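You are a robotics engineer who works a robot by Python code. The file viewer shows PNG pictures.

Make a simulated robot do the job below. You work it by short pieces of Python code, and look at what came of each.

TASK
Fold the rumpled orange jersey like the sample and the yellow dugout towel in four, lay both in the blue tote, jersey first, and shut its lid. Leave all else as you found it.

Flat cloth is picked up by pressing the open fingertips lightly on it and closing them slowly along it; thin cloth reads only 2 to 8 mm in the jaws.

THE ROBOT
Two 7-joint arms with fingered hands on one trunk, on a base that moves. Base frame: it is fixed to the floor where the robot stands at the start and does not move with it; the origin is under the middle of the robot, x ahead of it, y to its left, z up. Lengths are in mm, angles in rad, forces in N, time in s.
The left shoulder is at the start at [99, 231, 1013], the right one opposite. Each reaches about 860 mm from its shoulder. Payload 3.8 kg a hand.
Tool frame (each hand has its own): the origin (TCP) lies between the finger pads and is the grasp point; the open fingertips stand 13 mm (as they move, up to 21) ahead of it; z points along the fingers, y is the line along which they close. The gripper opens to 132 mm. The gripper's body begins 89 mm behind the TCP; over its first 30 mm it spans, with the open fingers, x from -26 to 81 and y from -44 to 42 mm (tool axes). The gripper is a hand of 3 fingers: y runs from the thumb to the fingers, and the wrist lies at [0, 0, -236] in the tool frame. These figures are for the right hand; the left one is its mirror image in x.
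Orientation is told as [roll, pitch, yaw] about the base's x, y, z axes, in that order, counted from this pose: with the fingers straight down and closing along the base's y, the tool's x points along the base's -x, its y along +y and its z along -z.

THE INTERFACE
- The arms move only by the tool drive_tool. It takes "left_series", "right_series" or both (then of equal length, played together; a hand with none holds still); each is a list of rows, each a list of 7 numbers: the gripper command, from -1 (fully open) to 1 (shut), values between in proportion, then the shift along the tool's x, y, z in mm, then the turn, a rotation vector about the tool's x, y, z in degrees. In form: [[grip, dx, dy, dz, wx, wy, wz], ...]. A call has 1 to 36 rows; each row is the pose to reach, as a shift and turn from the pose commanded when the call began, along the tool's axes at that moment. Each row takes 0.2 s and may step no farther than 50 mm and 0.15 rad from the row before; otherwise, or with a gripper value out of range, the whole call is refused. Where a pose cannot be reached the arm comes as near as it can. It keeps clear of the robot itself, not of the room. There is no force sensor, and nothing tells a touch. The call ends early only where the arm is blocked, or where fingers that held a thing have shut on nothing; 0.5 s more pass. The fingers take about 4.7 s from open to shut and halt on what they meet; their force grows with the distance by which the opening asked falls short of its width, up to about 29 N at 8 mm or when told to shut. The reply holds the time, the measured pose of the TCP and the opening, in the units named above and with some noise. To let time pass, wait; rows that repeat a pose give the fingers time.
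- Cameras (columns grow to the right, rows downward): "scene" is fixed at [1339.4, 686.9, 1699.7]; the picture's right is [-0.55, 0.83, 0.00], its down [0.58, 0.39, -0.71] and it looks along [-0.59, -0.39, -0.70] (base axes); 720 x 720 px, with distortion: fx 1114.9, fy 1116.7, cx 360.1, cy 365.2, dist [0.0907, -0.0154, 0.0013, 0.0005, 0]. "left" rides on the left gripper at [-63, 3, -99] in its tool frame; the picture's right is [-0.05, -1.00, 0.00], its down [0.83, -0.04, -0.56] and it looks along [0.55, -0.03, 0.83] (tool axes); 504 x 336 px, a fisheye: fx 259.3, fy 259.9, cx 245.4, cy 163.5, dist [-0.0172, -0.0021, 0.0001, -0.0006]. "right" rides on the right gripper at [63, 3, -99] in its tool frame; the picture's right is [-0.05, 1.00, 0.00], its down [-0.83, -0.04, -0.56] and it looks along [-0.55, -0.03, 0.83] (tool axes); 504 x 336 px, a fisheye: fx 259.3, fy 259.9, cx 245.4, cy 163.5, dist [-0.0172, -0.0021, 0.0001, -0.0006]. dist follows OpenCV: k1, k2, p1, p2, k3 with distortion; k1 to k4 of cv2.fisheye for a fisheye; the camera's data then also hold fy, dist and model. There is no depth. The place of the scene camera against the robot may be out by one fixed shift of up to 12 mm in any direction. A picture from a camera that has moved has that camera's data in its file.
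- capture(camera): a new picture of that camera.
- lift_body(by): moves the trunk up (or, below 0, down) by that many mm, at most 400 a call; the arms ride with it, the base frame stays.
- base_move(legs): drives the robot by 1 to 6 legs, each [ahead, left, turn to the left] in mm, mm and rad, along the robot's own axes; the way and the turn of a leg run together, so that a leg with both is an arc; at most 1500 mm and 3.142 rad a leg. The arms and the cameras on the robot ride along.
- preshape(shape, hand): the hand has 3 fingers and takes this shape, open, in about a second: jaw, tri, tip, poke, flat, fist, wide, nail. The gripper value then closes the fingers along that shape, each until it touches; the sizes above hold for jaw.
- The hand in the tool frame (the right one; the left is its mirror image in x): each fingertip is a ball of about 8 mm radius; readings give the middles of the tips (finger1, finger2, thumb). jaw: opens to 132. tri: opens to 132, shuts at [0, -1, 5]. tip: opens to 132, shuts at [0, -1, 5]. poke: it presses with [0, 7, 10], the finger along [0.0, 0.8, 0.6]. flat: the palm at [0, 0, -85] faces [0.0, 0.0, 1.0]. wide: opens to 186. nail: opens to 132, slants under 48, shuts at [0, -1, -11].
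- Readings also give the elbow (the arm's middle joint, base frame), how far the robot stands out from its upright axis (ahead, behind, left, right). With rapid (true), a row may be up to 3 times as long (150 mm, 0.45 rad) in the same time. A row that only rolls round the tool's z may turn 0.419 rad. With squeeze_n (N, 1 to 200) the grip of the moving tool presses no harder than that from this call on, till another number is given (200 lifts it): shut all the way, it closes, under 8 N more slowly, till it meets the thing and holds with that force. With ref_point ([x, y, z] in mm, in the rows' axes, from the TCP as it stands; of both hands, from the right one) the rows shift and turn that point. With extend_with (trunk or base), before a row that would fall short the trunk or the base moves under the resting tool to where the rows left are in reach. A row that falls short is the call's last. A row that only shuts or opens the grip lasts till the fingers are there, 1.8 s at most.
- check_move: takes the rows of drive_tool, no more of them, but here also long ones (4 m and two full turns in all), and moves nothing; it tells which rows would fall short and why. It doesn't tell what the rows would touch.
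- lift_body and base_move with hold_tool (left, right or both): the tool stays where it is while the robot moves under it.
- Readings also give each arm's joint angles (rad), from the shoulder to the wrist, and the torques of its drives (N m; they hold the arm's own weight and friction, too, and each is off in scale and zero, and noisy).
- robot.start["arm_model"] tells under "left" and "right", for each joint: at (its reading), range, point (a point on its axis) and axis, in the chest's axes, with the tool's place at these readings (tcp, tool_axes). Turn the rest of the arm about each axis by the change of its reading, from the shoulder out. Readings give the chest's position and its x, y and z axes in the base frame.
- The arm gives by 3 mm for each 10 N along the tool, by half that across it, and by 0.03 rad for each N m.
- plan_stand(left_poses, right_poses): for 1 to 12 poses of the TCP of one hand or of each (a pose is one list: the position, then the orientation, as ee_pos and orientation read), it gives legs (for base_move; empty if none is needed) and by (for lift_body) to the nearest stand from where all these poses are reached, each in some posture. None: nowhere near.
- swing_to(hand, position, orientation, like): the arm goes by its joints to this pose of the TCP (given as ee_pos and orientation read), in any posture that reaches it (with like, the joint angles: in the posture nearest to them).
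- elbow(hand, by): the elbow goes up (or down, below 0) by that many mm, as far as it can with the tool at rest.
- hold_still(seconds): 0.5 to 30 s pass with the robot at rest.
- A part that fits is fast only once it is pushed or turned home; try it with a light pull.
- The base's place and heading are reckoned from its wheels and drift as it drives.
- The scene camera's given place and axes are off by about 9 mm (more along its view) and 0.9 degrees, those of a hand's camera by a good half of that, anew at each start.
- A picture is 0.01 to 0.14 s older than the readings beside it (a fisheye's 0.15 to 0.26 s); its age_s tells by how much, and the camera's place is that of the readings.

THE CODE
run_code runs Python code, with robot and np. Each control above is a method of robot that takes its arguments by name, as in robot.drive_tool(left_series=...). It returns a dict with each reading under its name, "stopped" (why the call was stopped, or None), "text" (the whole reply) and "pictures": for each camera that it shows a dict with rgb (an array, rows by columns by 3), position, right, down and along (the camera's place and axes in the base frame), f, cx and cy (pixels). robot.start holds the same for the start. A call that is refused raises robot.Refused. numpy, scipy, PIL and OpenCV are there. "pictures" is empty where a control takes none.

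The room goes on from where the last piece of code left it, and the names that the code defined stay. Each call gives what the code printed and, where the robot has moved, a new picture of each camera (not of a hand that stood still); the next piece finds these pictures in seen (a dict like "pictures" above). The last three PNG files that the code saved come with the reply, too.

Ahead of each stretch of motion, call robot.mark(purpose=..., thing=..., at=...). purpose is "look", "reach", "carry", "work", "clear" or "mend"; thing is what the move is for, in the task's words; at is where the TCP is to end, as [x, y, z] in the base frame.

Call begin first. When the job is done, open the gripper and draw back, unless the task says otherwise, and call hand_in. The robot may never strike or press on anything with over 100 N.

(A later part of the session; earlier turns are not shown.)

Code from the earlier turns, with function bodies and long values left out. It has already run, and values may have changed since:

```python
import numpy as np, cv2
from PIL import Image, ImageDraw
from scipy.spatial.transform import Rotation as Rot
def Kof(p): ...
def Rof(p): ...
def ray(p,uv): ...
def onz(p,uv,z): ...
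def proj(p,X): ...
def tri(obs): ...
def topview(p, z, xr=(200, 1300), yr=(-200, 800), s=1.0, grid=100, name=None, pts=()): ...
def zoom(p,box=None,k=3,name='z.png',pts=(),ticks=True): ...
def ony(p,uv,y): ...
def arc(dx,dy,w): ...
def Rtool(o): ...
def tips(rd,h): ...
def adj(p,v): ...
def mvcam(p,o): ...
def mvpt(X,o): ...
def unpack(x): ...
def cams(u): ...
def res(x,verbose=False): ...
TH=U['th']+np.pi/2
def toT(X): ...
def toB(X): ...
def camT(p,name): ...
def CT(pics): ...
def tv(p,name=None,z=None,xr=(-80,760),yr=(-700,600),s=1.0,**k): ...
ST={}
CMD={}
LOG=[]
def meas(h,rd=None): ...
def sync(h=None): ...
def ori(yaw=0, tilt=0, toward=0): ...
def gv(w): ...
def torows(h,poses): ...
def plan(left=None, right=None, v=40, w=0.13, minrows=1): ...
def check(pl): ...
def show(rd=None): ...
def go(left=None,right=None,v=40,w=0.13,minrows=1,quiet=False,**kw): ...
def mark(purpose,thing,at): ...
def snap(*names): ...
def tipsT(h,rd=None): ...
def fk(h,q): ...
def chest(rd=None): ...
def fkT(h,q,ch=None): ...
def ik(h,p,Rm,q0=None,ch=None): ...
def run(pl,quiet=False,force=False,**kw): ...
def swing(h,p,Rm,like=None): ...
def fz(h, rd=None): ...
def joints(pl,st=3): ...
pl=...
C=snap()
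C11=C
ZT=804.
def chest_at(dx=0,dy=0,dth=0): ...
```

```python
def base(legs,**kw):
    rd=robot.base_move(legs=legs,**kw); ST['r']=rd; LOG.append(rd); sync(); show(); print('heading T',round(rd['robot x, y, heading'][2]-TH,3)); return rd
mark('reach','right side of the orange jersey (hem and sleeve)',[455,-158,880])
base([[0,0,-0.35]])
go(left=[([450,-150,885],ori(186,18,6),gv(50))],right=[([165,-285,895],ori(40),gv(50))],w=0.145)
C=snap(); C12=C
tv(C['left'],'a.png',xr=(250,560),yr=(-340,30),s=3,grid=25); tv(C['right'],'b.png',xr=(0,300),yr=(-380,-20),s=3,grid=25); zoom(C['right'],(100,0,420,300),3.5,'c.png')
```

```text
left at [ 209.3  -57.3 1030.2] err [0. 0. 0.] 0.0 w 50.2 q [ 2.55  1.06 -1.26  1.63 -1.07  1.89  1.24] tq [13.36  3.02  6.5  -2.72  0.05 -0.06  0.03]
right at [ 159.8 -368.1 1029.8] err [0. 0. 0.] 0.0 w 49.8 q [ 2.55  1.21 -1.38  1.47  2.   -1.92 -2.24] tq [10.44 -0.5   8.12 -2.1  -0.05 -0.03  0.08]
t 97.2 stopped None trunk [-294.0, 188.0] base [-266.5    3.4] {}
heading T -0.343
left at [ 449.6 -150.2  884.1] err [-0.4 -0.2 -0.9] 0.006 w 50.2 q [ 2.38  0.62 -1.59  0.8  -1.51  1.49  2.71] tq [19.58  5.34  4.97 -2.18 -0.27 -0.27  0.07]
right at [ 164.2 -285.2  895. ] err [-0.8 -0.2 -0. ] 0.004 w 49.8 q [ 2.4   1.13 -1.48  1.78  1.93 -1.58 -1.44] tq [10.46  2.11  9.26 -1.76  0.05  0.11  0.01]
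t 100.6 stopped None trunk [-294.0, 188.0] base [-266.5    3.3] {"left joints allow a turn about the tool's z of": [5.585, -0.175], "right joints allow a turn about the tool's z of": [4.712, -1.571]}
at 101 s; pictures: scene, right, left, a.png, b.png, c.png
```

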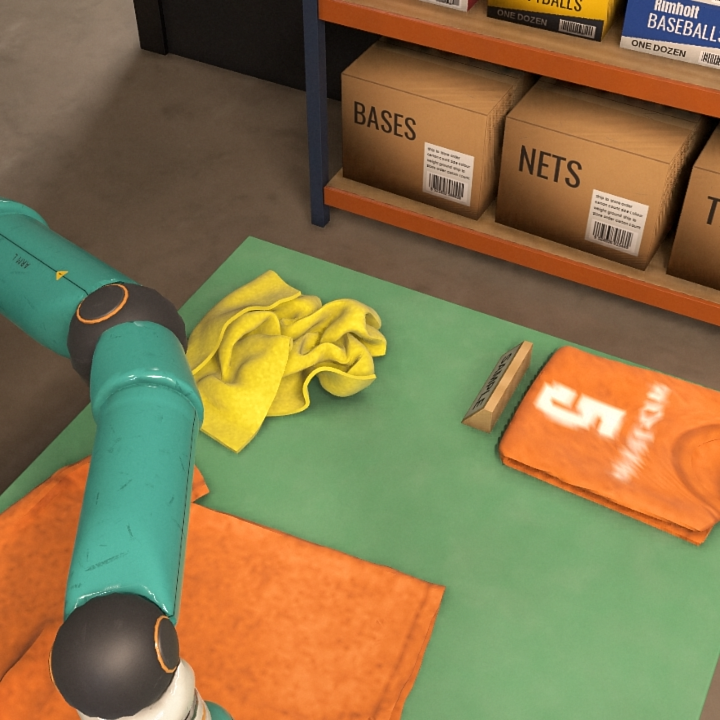

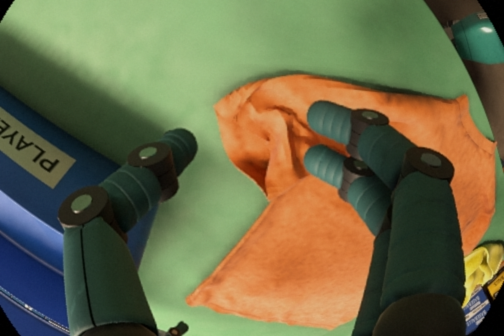

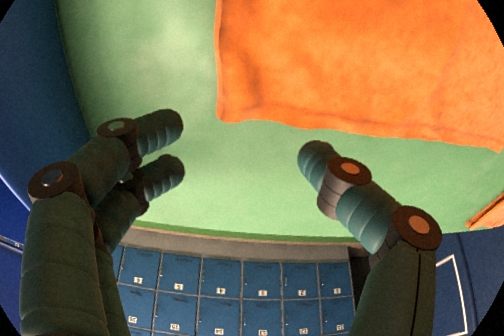

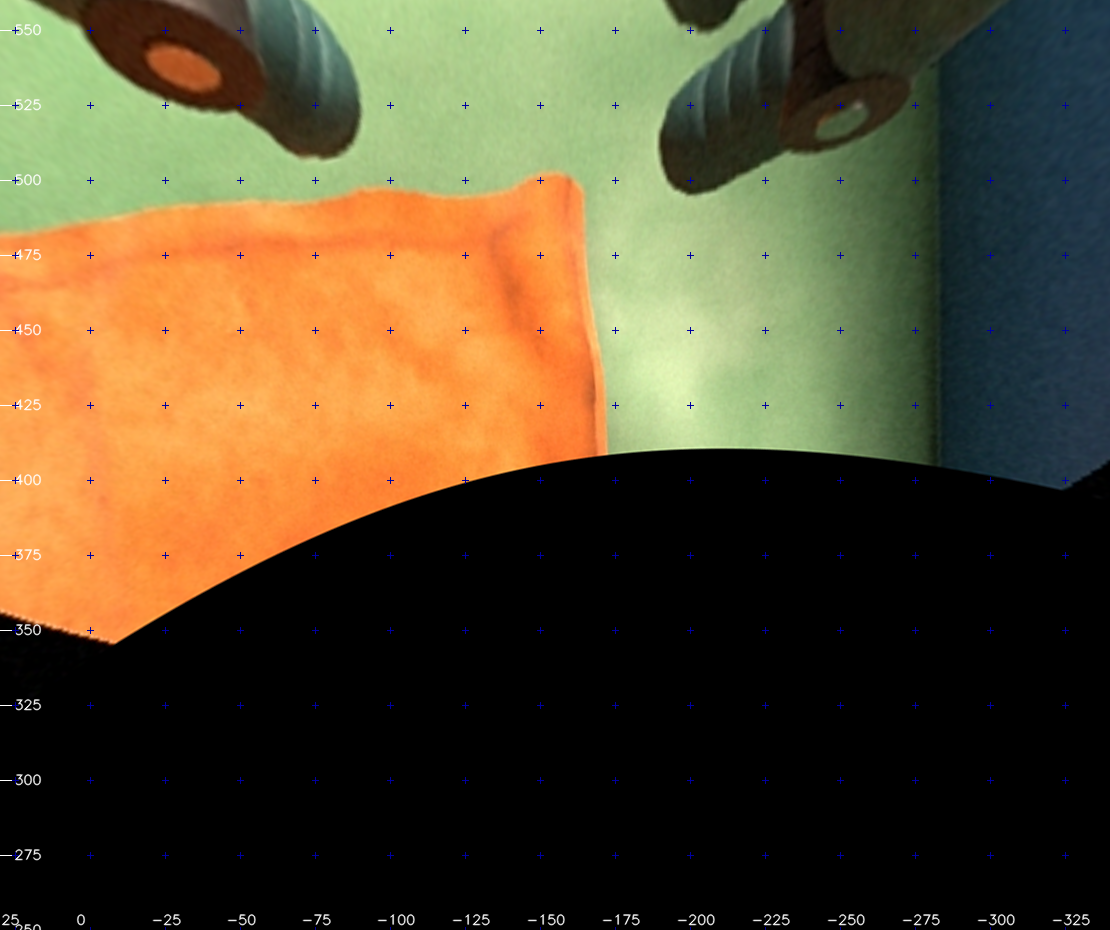

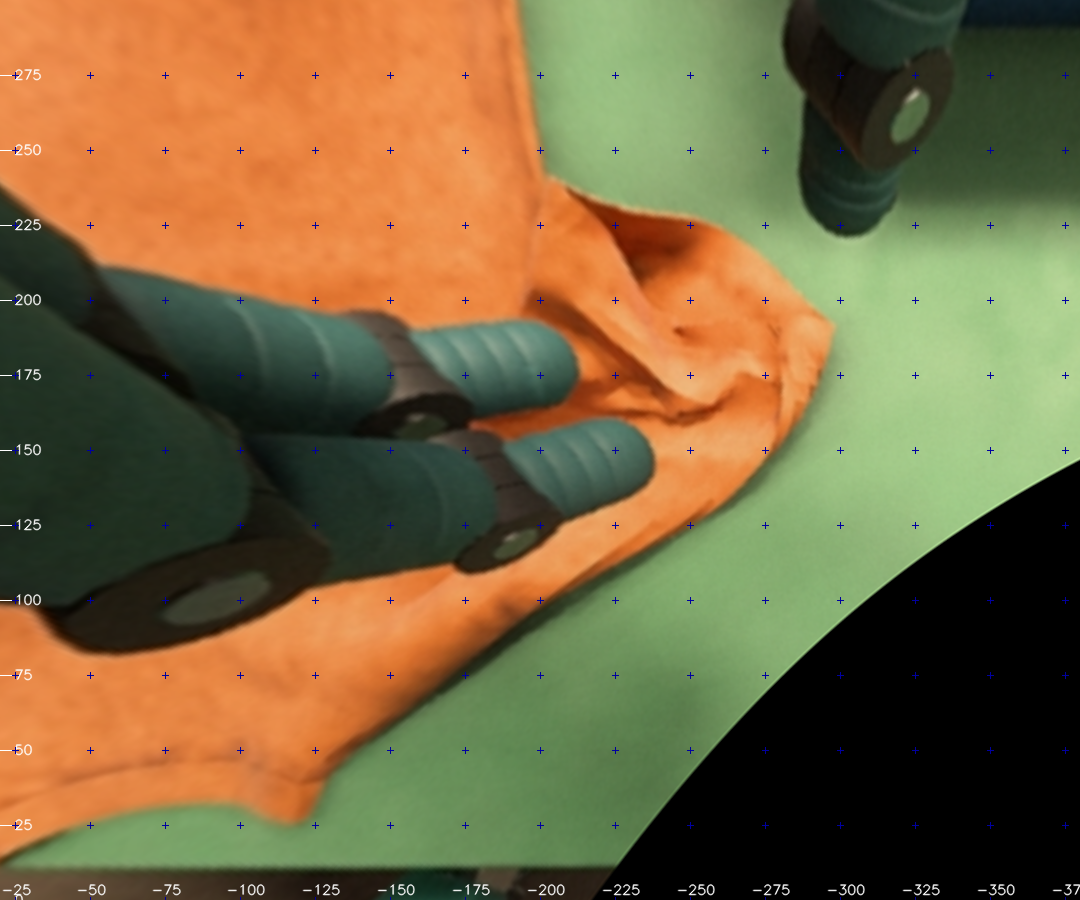

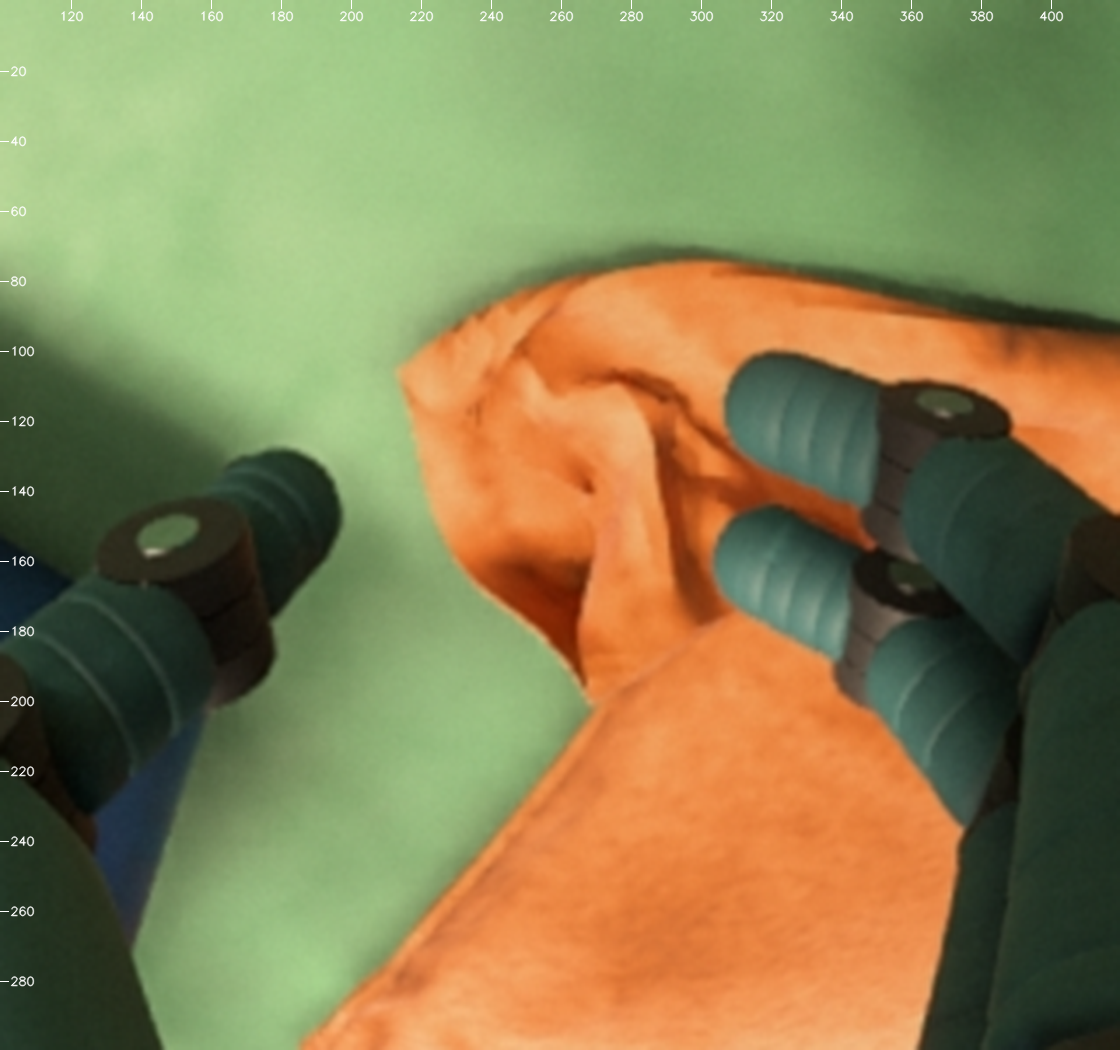

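```python
def lean(Rm,t,toward):
    a=np.radians(toward); return Rot.from_rotvec(np.array([np.sin(a),-np.cos(a),0])*np.radians(t)).as_matrix()@Rm
def errz(h): return float(meas(h)[0][2]-CMD[h][0][2])
def settle(hands,want=2.5,maxdown=9):
    # press on until the arm gives by about 'want' mm
    tot={h:0 for h in hands}
    for it in range(3):
        d={h:(0 if errz(h)>want-1.2 or tot[h]>=maxdown else min(want-max(errz(h),0)+(1.0 if errz(h)<0.7 else 0),maxdown-tot[h])) for h in hands}
        d={h:(want-errz(h) if errz(h)>want+2.5 else x) for h,x in d.items()}
        print('give',{h:round(errz(h),1) for h in hands},'z',{h:round(CMD[h][0][2],1) for h in hands})
        if all(abs(x)<0.5 for x in d.values()): break
        go(**{h:[(CMD[h][0]-[0,0,x],)] for h,x in d.items()},quiet=True)
        for h in d: tot[h]+=d[h]
def pinch(shift,w0,**kw):
    # close at the fingers' own pace while the hand shifts, so that the inner jaw stays on its spot
    n=int(np.ceil(w0/5.6)); pl={}
    for h,sv in shift.items():
        p,Rm=CMD[h]; pl[h]=[(p+np.array(sv)*(i+1)/n,Rm,1.0) for i in range(n)]
    run(pl,quiet=True,**kw)
    go(**{h:[(None,None,1.0)] for h in shift})
    for h in shift: print(h,ST['r'][h+'_fingertips'])
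PH=np.radians(6); AX=np.array([np.cos(PH),np.sin(PH),0]); NX=np.array([-np.sin(PH),np.cos(PH),0])
oL=lean(ori(186,15,6),4,-84); oR=ori(-15)
pL=np.array([462,-166.5,819])+8.5*NX; pR=np.array([160,-268,816])
mark('reach','right side of the orange jersey (hem and sleeve)',pL)
go(left=[(pL+[0,0,25],oL,gv(31)),(pL,)],right=[(pR+[0,0,30],oR,gv(46)),(pR,)],v=[25,12],quiet=True)
settle(['left','right'])
Ca=snap('left','right')
Image.fromarray(np.vstack([zoom(Ca['left'],(60,40,440,260),2.5,None),zoom(Ca['right'],(60,40,440,260),2.5,None)])).save('a.png')
```

```text
give {'left': 0.8, 'right': 1.9} z {'left': np.float64(819.0), 'right': np.float64(816.0)}
give {'left': 1.6, 'right': 2.2} z {'left': np.float64(817.3), 'right': np.float64(816.0)}
at 104 s; pictures: scene, right, left, a.png
```

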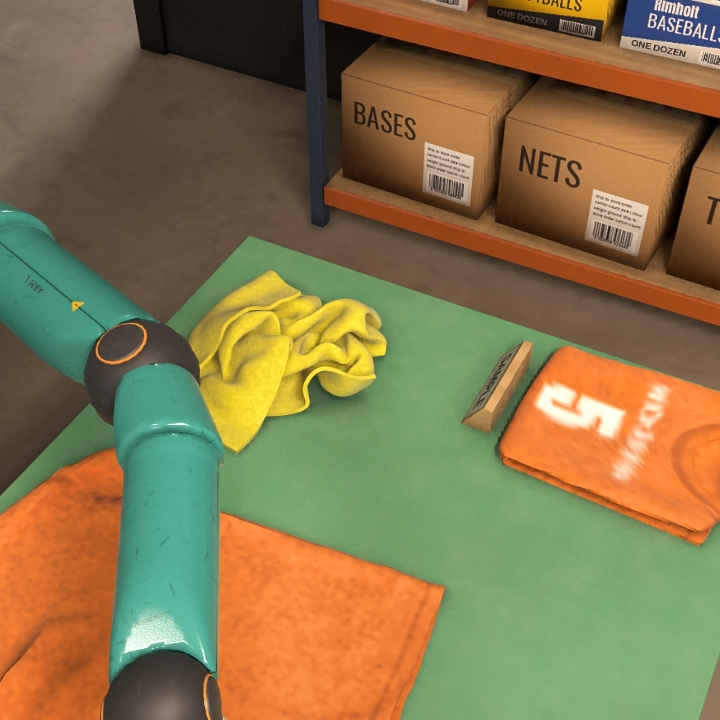

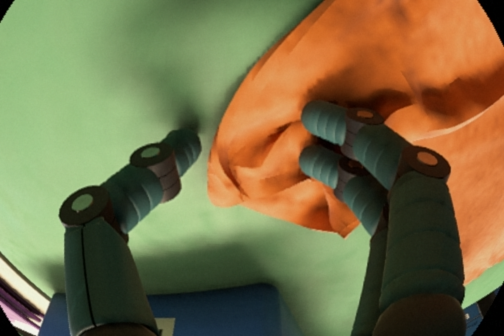

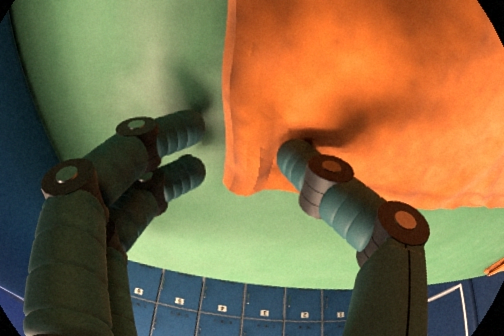

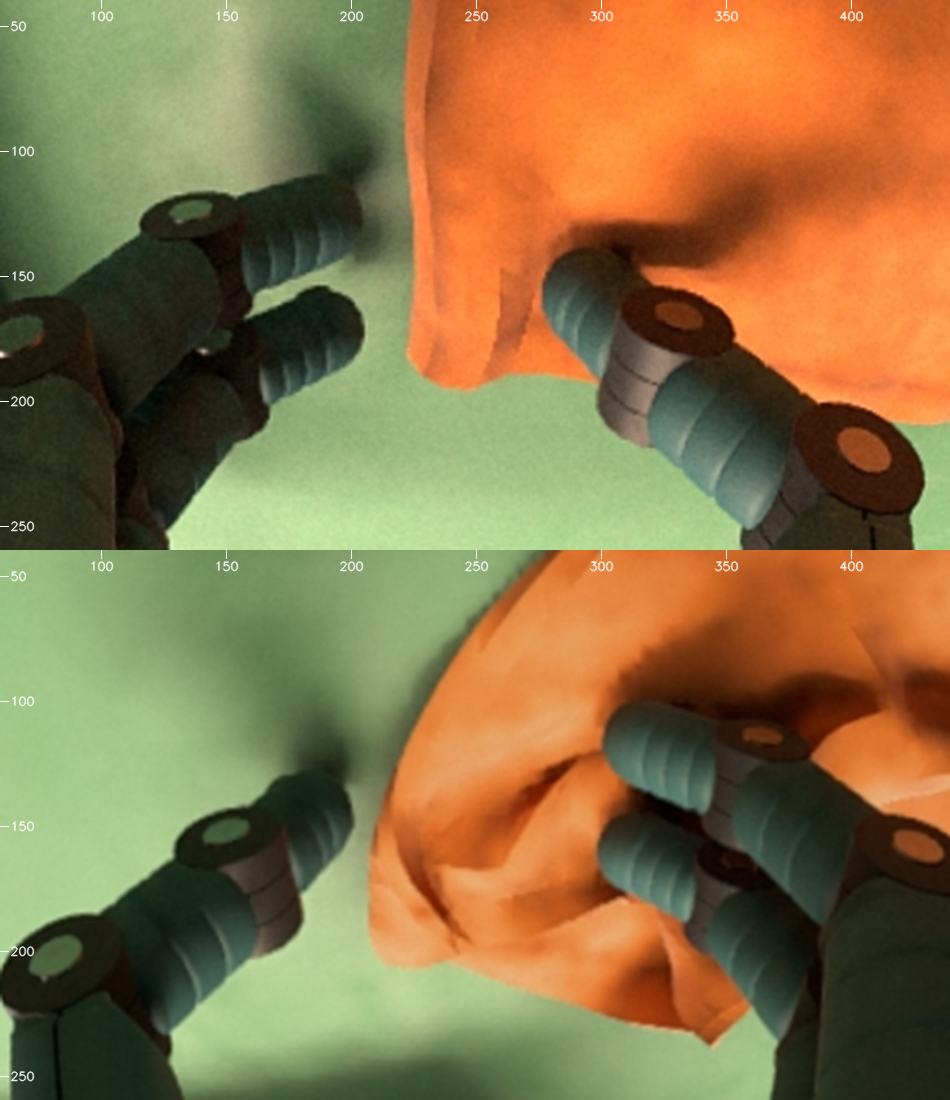

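```python
pinch({'left':15*NX+[0,0,1.0],'right':[0,0,0]},31)
Ca=snap('left','right')
Image.fromarray(np.vstack([zoom(Ca['left'],(60,40,440,260),2.5,None),zoom(Ca['right'],(60,40,440,260),2.5,None)])).save('a.png')
```

```text
left at [ 458.7 -143.5  819.3] err [-0.8 -0.4  1. ] 0.004 w 0.0 q [ 2.26  0.67 -1.57  0.86 -1.52  1.35  2.73] tq [17.81  4.54  5.24 -2.27 -0.05 -0.02  0.02]
right at [ 159.8 -267.1  819. ] err [-0.2  0.9  3. ] 0.005 w 0.0 q [ 2.36  1.09 -1.63  1.88  1.84 -1.38 -0.41] tq [ 9.08  1.94  5.84 -0.56 -0.12 -0.19  0.09]
t 106.3 stopped None trunk [-294.0, 188.0] base [-266.5    3.3] {"left joints allow a turn about the tool's z of": [5.585, -0.175], "right joints allow a turn about the tool's z of": [3.491, -2.618]}
left [[-12.0, 4.0, 5.1], [12.2, 2.6, 7.6], [0.5, -5.9, 4.5]]
right [[11.8, 6.7, 5.4], [-12.5, 5.0, 7.1], [0.2, -10.9, 6.4]]
at 107 s; pictures: scene, right, left, a.png
```

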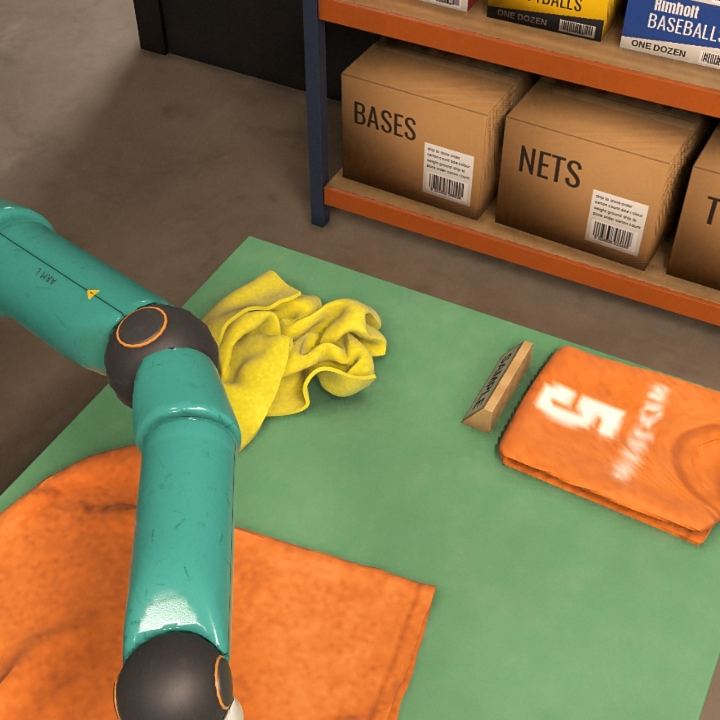

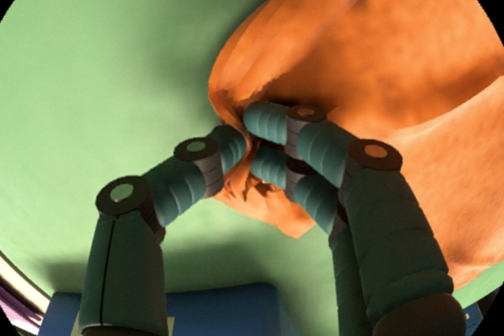

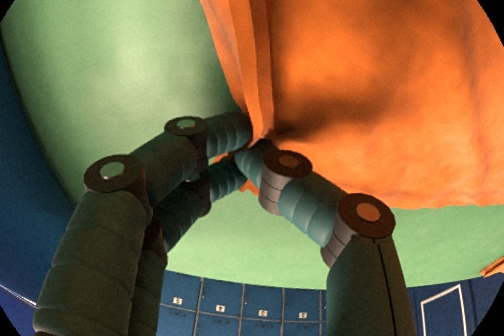

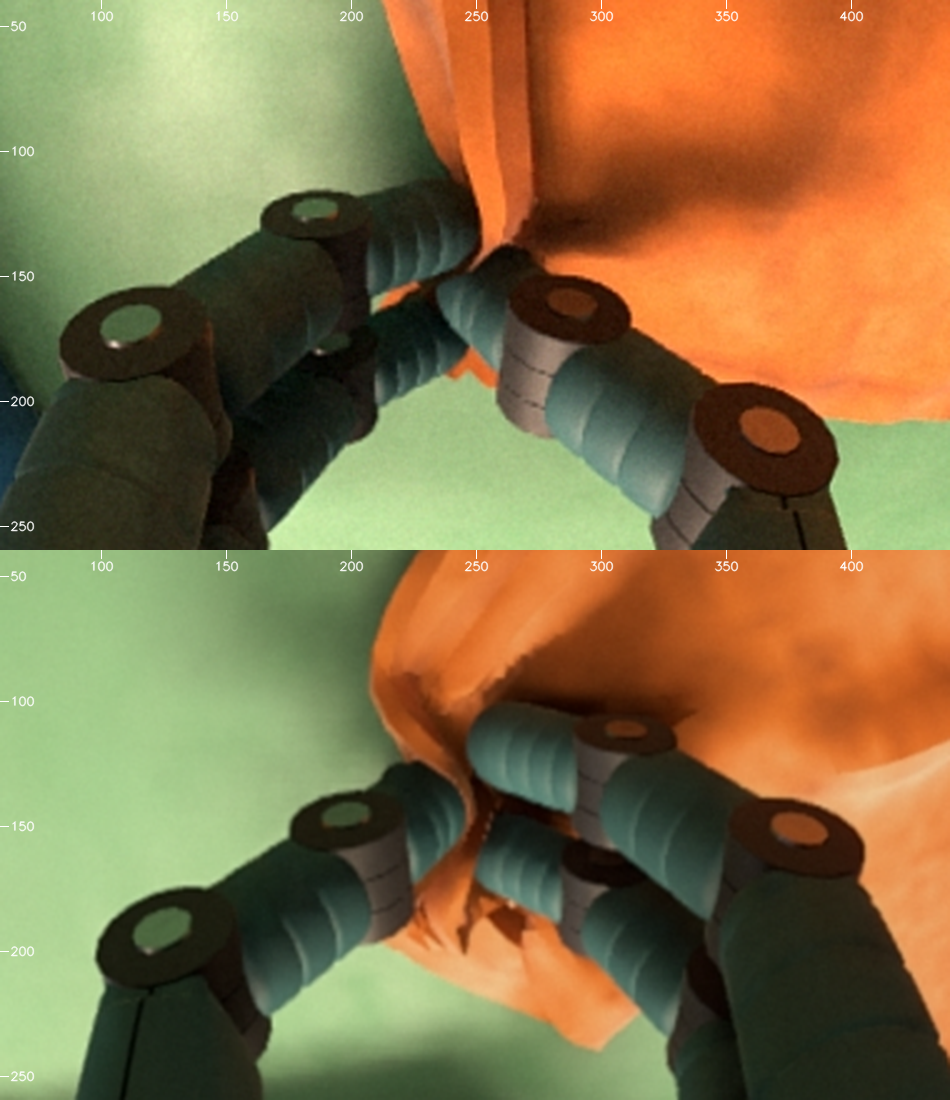

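```python
show()
mark('work','orange jersey: pull the pleat out',[132,-272,840])
go(left=[([461,-143,830],)],right=[([132,-272,840],)],v=12)
C=snap(); C13=C
tv(C['right'],'a.png',xr=(-20,520),yr=(-380,200),s=2,grid=50); zoom(C['left'],None,2,'b.png'); tv(C['scene'],'c.png',xr=(-20,520),yr=(-150,300),s=1.6,grid=50); print(ST['r']['left_fingertips'],ST['r']['right_fingertips'])
```

```text
left at [ 458.7 -143.5  819.3] err [-0.8 -0.4  1. ] 0.004 w 0.0 q [ 2.26  0.67 -1.57  0.86 -1.52  1.35  2.73] tq [17.81  4.54  5.24 -2.27 -0.05 -0.02  0.02]
right at [ 159.8 -267.1  819. ] err [-0.2  0.9  3. ] 0.005 w 0.0 q [ 2.36  1.09 -1.63  1.88  1.84 -1.38 -0.41] tq [ 9.08  1.94  5.84 -0.56 -0.12 -0.19  0.09]
t 106.3 stopped None trunk [-294.0, 188.0] base [-266.5    3.3] {"left joints allow a turn about the tool's z of": [5.585, -0.175], "right joints allow a turn about the tool's z of": [3.491, -2.618]}
left at [ 460.  -143.4  830. ] err [-1.  -0.4 -0. ] 0.002 w 0.0 q [ 2.27  0.66 -1.57  0.84 -1.51  1.37  2.71] tq [19.66  5.67  5.25 -2.66 -0.27 -0.11  0.01]
right at [ 132.3 -272.6  839.9] err [ 0.3 -0.6 -0.1] 0.004 w 0.0 q [ 2.42  1.16 -1.63  1.98  1.89 -1.4  -0.38] tq [ 9.75  1.12  8.61 -1.56  0.12 -0.32  0.13]
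t 108.1 stopped None trunk [-294.0, 188.0] base [-266.5    3.3] {"left joints allow a turn about the tool's z of": [5.585, -0.175], "right joints allow a turn about the tool's z of": [3.491, -2.618]}
[[-12.0, 4.0, 5.1], [12.5, 4.3, 7.1], [0.0, -7.5, 5.0]] [[11.7, 2.2, 3.7], [-11.6, 5.0, 5.3], [-0.6, -7.3, 3.6]]
at 108 s; pictures: scene, right, left, a.png, b.png, c.png
```

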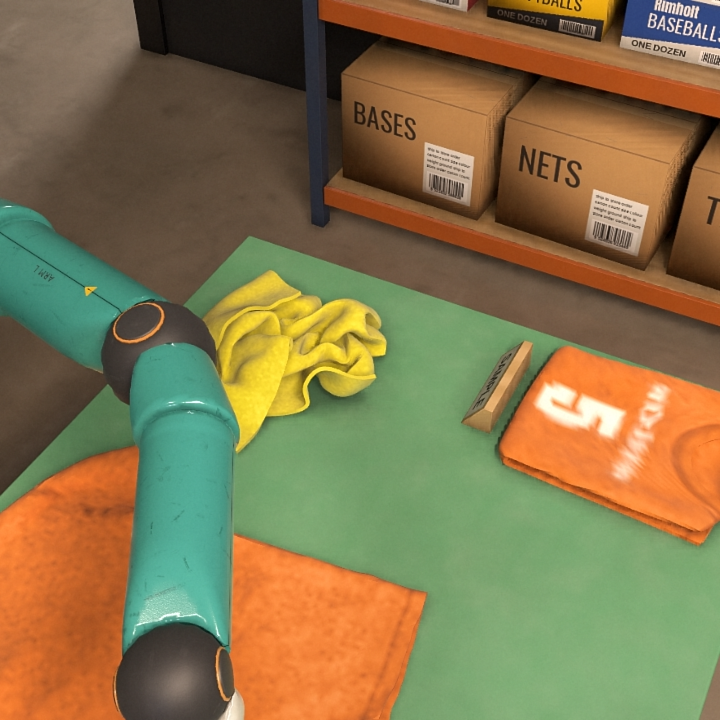

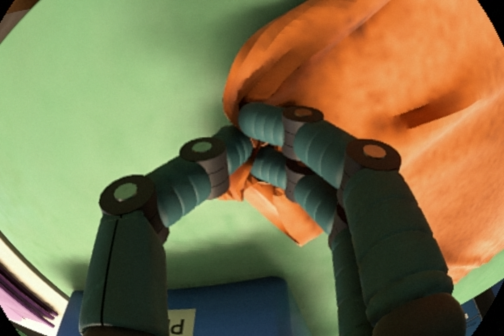

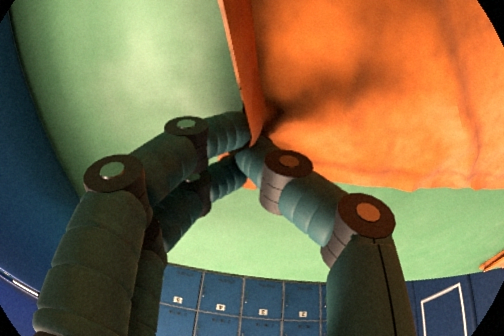

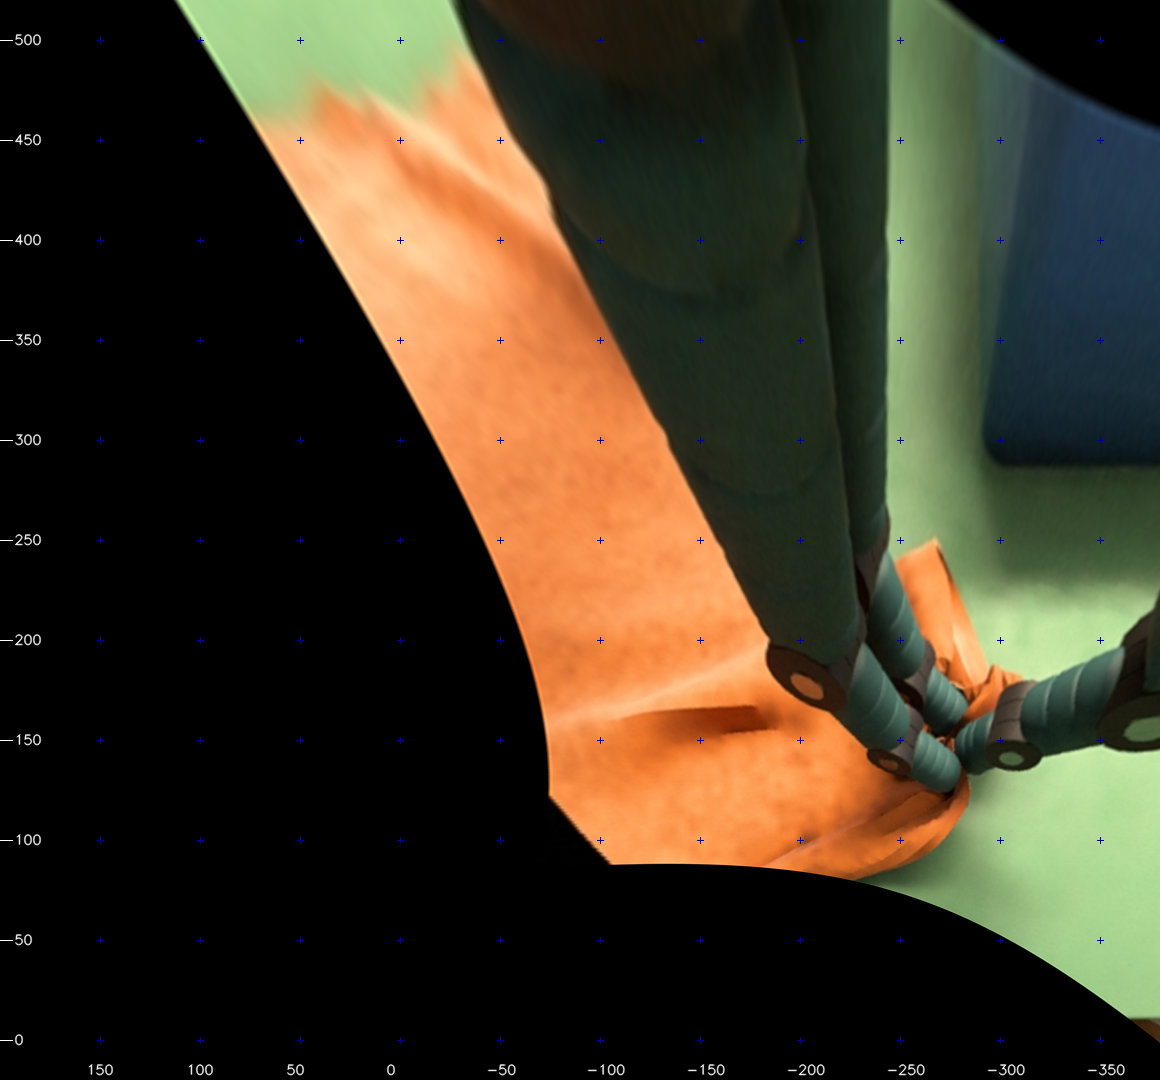

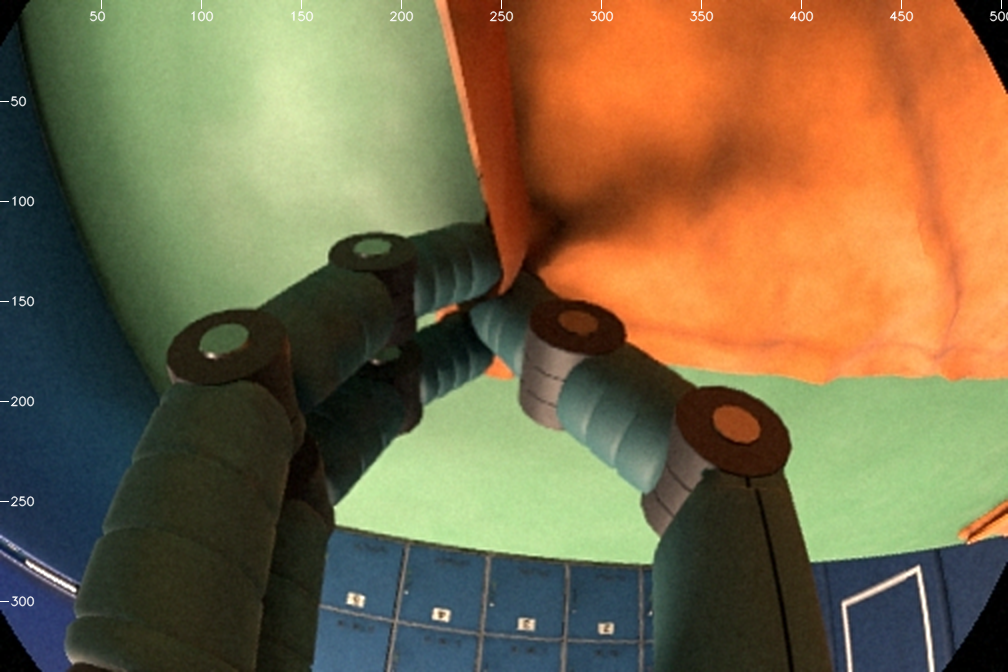

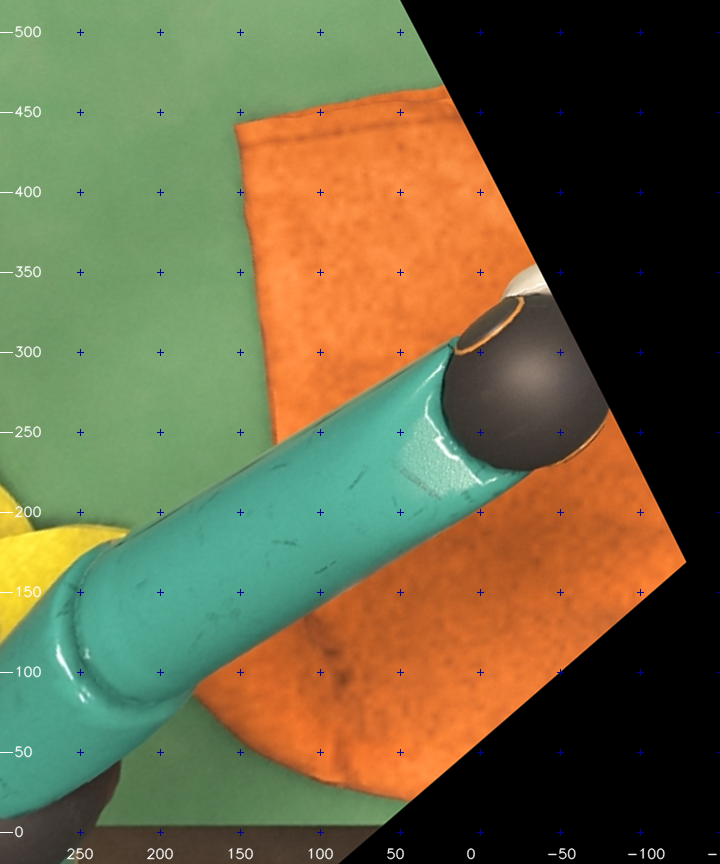

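```python
Image.fromarray(np.hstack([zoom(Ca['left'],(190,70,320,220),6,None),zoom(C['left'],(190,70,320,220),6,None)])).save('a.png')
tv(C['left'],'b.png',xr=(380,560),yr=(-260,100),s=3,grid=25,pts=list(tipsT('left')))
print(tipsT('left'))
```

```text
[[ 450.2 -149.   822.3]
 [ 474.3 -146.4  826.7]
 [ 460.5 -136.1  824.7]]
at 108 s; pictures: a.png, b.png
```

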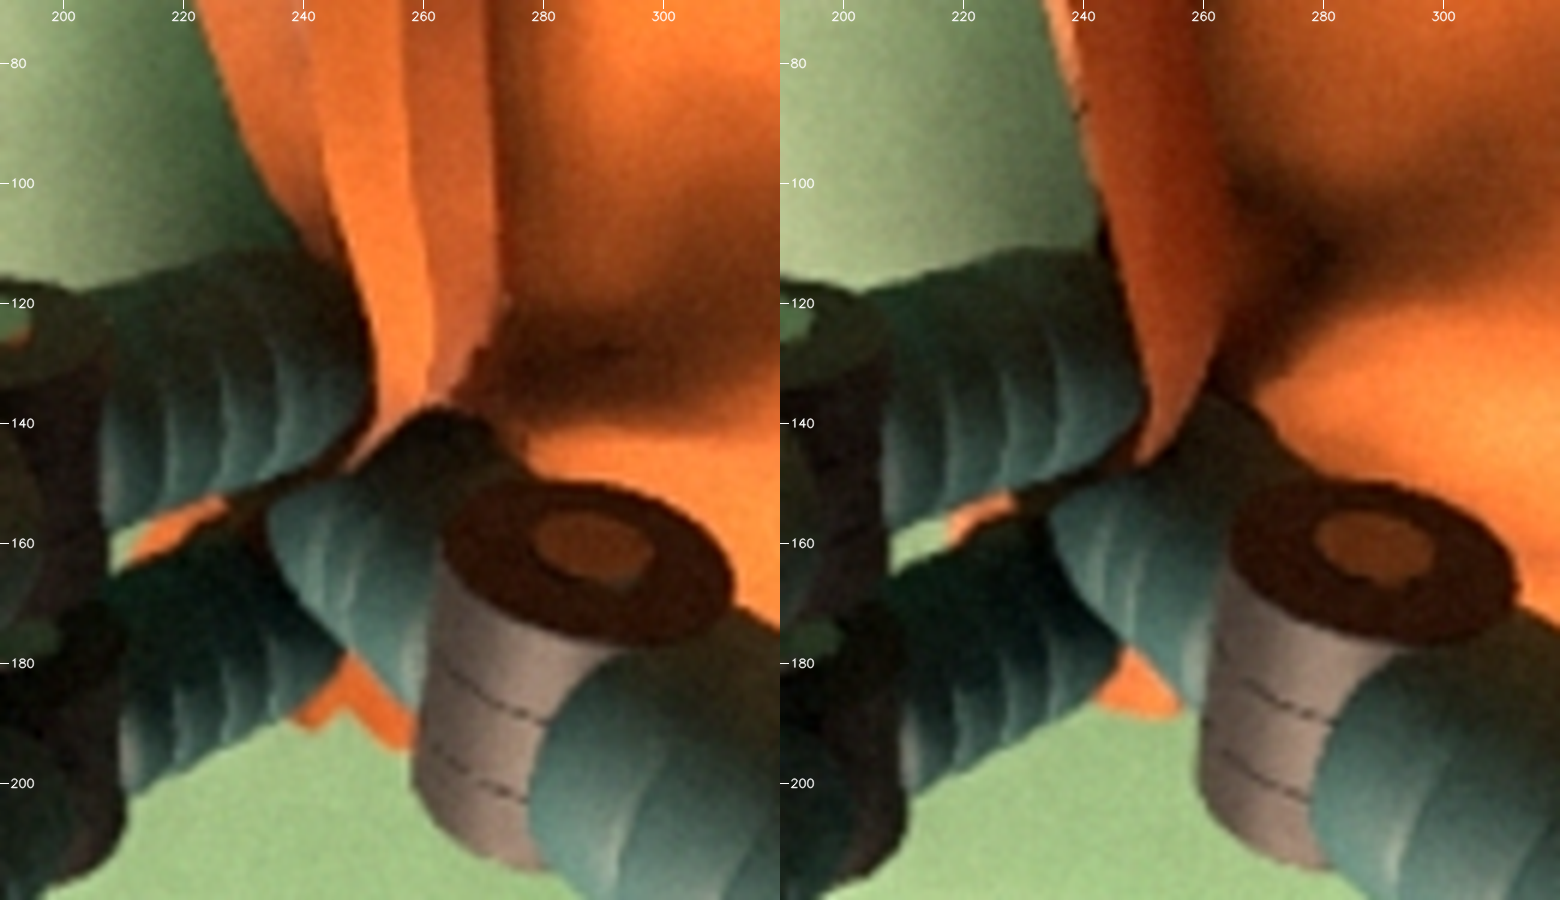

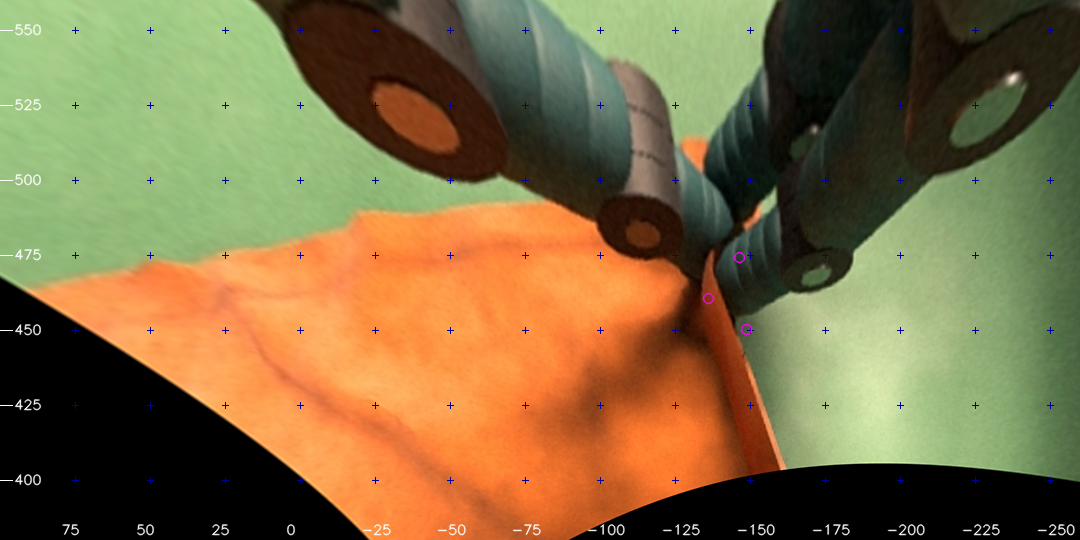

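```python
PH=np.radians(6.7); AX=np.array([np.cos(PH),np.sin(PH),0]); NX=np.array([-np.sin(PH),np.cos(PH),0]); SO=np.array([17.,-66,0])
def sp(a,s,z): return SO+a*AX+s*NX+[0,0,z]
def as_(p): d=np.array([p[0],p[1],0])-SO; return round(float(d@AX),1),round(float(d@NX),1)
print(as_(CMD['left'][0]),as_(CMD['right'][0]))
def oLf(r): return lean(ori(186.5,15,6.5),r,-83.5)
pl=plan(left=[(sp(431,-138,852),oLf(4)),(sp(431,-100,866),oLf(12)),(sp(431,-62,852),oLf(21)),(sp(431,-50,833),oLf(25))],
        right=[(sp(89,-192,885),ori(-8)),(sp(89,-97,922),ori(8,8,97)),(sp(89,-12,885),ori(22,14,97)),(sp(89,22,836),ori(28,15,97))],v=[25,28,28,20])
mark('work','orange jersey: fold the right side in',sp(89,22,836))
run(pl)
C=snap(); C14=C
tv(C['scene'],'a.png',xr=(-20,520),yr=(-150,300),s=1.6,grid=50); zoom(C['left'],None,2,'b.png'); zoom(C['right'],None,2,'c.png')
```

```text
(432.0, -128.3) (90.2, -218.0)
left at [450.3 -66.2 833. ] err [-0.6 -0.8 -0. ] 0.002 w 0.0 q [ 2.15  1.19 -1.49  1.46 -1.49  1.    2.86] tq [15.51  4.9   7.91 -2.08 -0.06 -0.48  0.01]
right at [102.5 -34.2 835.3] err [-0.4 -0.4 -0.7] 0.006 w 0.0 q [ 2.39  0.7  -1.46  1.94  1.92 -1.18 -0.69] tq [10.56  3.65  9.58 -1.04  0.13  0.46  0.09]
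t 111.5 stopped None trunk [-294.0, 188.0] base [-266.5    3.3] {"left joints allow a turn about the tool's z of": [5.76, -0.175], "right joints allow a turn about the tool's z of": [4.189, -2.269]}
at 112 s; pictures: scene, right, left, a.png, b.png, c.png
```

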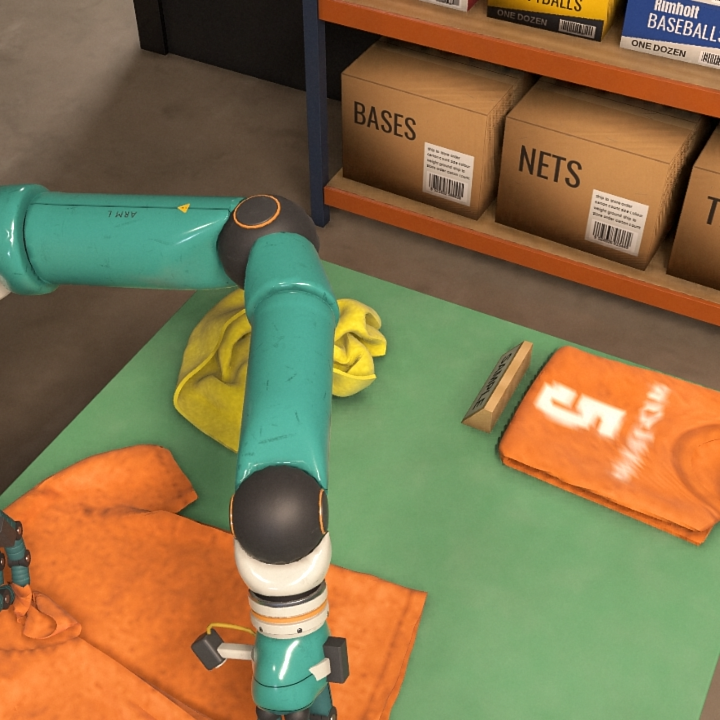

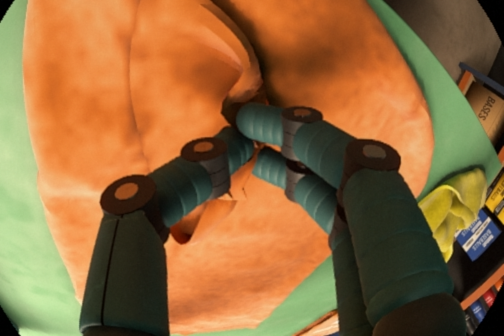

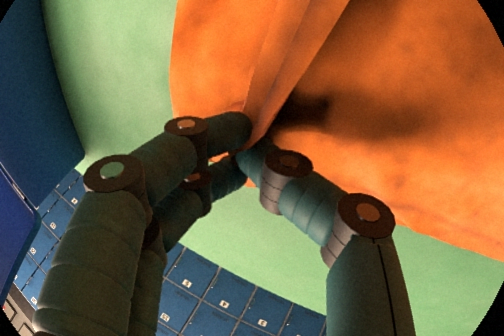

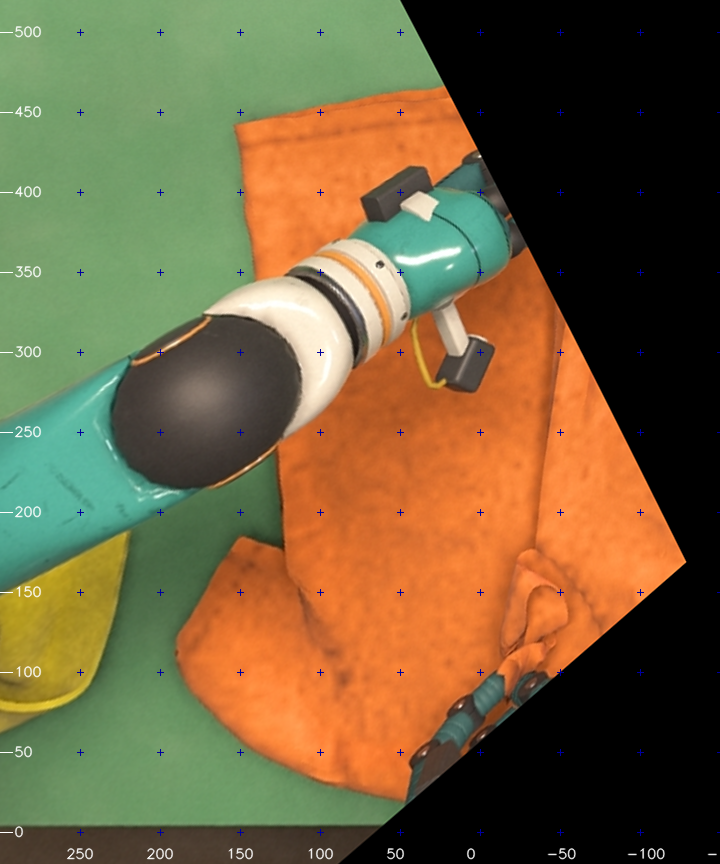

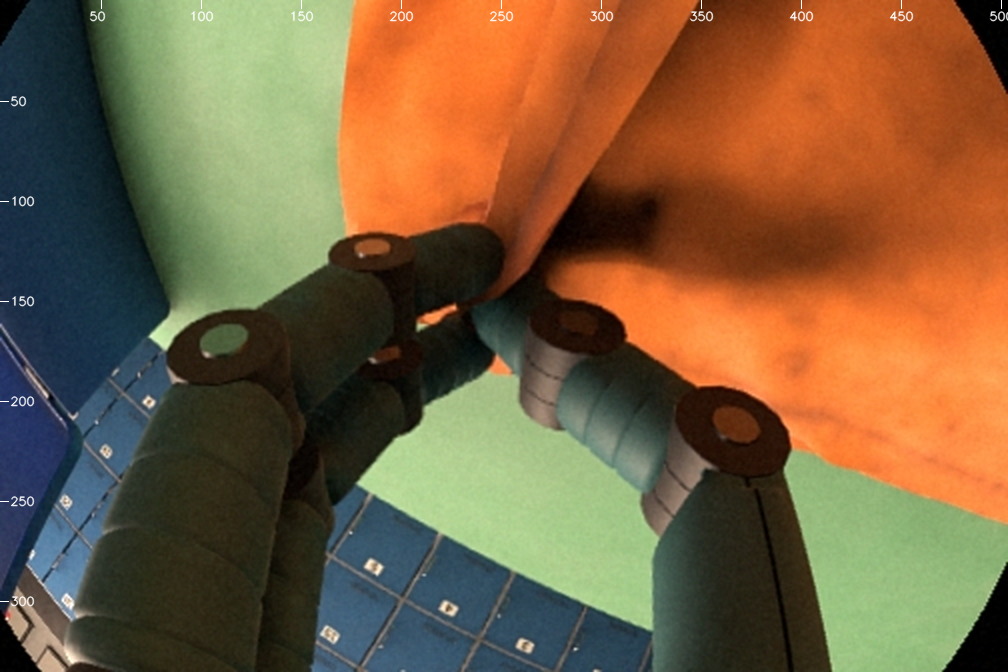

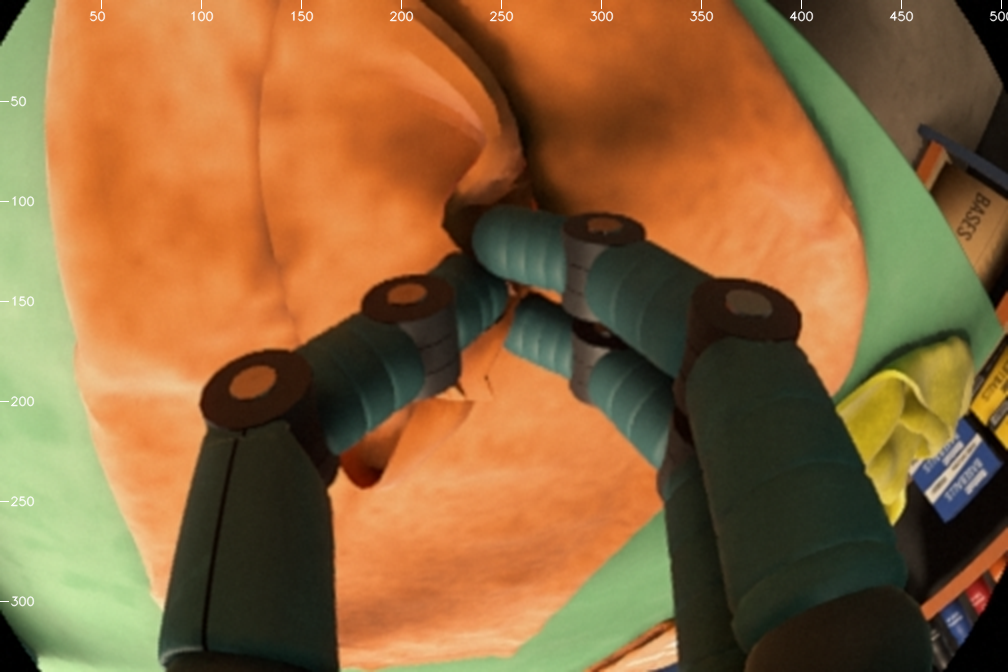

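```python
print('L',[as_(x) for x in onz(C['left'],[(177,2),(171,45),(169,85),(172,110)],811)])
print('R',[as_(x) for x in onz(C['right'],[(26,20),(23,70),(29,130),(38,180),(55,245),(75,290)],812)])
print('left edge',[as_(x+[7,0,0]) for x in onz(C['scene'],[(426,593),(335,567),(228,532)],807)])
print('flap edge',[as_(x+[7,0,0]) for x in onz(C['scene'],[(82,640),(150,685),(205,718)],813)])
```

```text
L [(375.6, -94.0), (398.0, -99.7), (422.7, -104.5), (440.1, -105.2)]
R [(51.1, -90.7), (75.0, -91.1), (107.4, -89.8), (141.2, -89.7), (206.0, -91.9), (283.5, -91.3)]
left edge [(453.9, 166.6), (362.4, 163.5), (247.2, 165.0)]
flap edge [(178.5, 6.7), (257.9, -11.6), (317.1, -22.6)]
at 112 s; pictures: none, as the robot has not moved
```

```python
go(left=[(sp(431,-35,831),oLf(27))],right=[(sp(88,18,832),)],v=12,quiet=True)
mark('clear','right flap of the orange jersey',sp(90,0,960))
go(left=[(None,None,gv(24))],right=[(None,None,gv(26))],quiet=True)
go(left=[(sp(431,-18,858),None),(sp(300,90,1000),ori(100),gv(34))],right=[(sp(86,20,870),None),(sp(150,-150,1000),ori(70),gv(34))],v=[20,40],w=0.14)
C=snap(); C15=C
def tvs(p,name,z=None,ar=(-60,520),sr=(-200,320),k=1.8,off=(0,0,0),lines=(-97,0,97)):
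    # top view in the jersey's own axes (up = toward the hem)
    q=dict(p); Rs=np.array([AX,NX,[0,0,1]]); q['position']=Rs@(p['position']+np.array(off)-SO)
    for kk in('right','down','along'): q[kk]=Rs@p[kk]
    im=topview(q,ZT+6 if z is None else z,xr=ar,yr=sr,s=k,grid=50)
    for s_ in lines:
        c=int((sr[1]-s_)*k); im[::6,c]=(255,255,255); im[1::6,c]=(255,255,255)
    if name: Image.fromarray(im).save(name)
    return im
tvs(C['scene'],'a.png',off=(7,0,0)); tvs(C['left'],'b.png'); tvs(C['right'],'c.png')
```

```text
left at [ 304.3   58.3 1000.5] err [-0.2 -0.1  0.5] 0.006 w 35.3 q [ 2.45  1.34 -1.33  1.58 -1.19  1.9   1.37] tq [13.07  0.99  6.88 -2.71  0.13  0.08  0.11]
right at [ 182.9 -198.   999.8] err [-0.6 -0.6 -0.2] 0.005 w 34.3 q [ 2.52  0.86 -1.28  1.5   2.   -1.82 -1.86] tq [11.37  2.98  8.5  -1.66 -0.05  0.04  0.13]
t 117.3 stopped None trunk [-294.0, 188.0] base [-266.5    3.3] {"left joints allow a turn about the tool's z of": [4.363, -1.571], "right joints allow a turn about the tool's z of": [5.061, -1.222]}
at 117 s; pictures: scene, right, left, a.png, b.png, c.png
```

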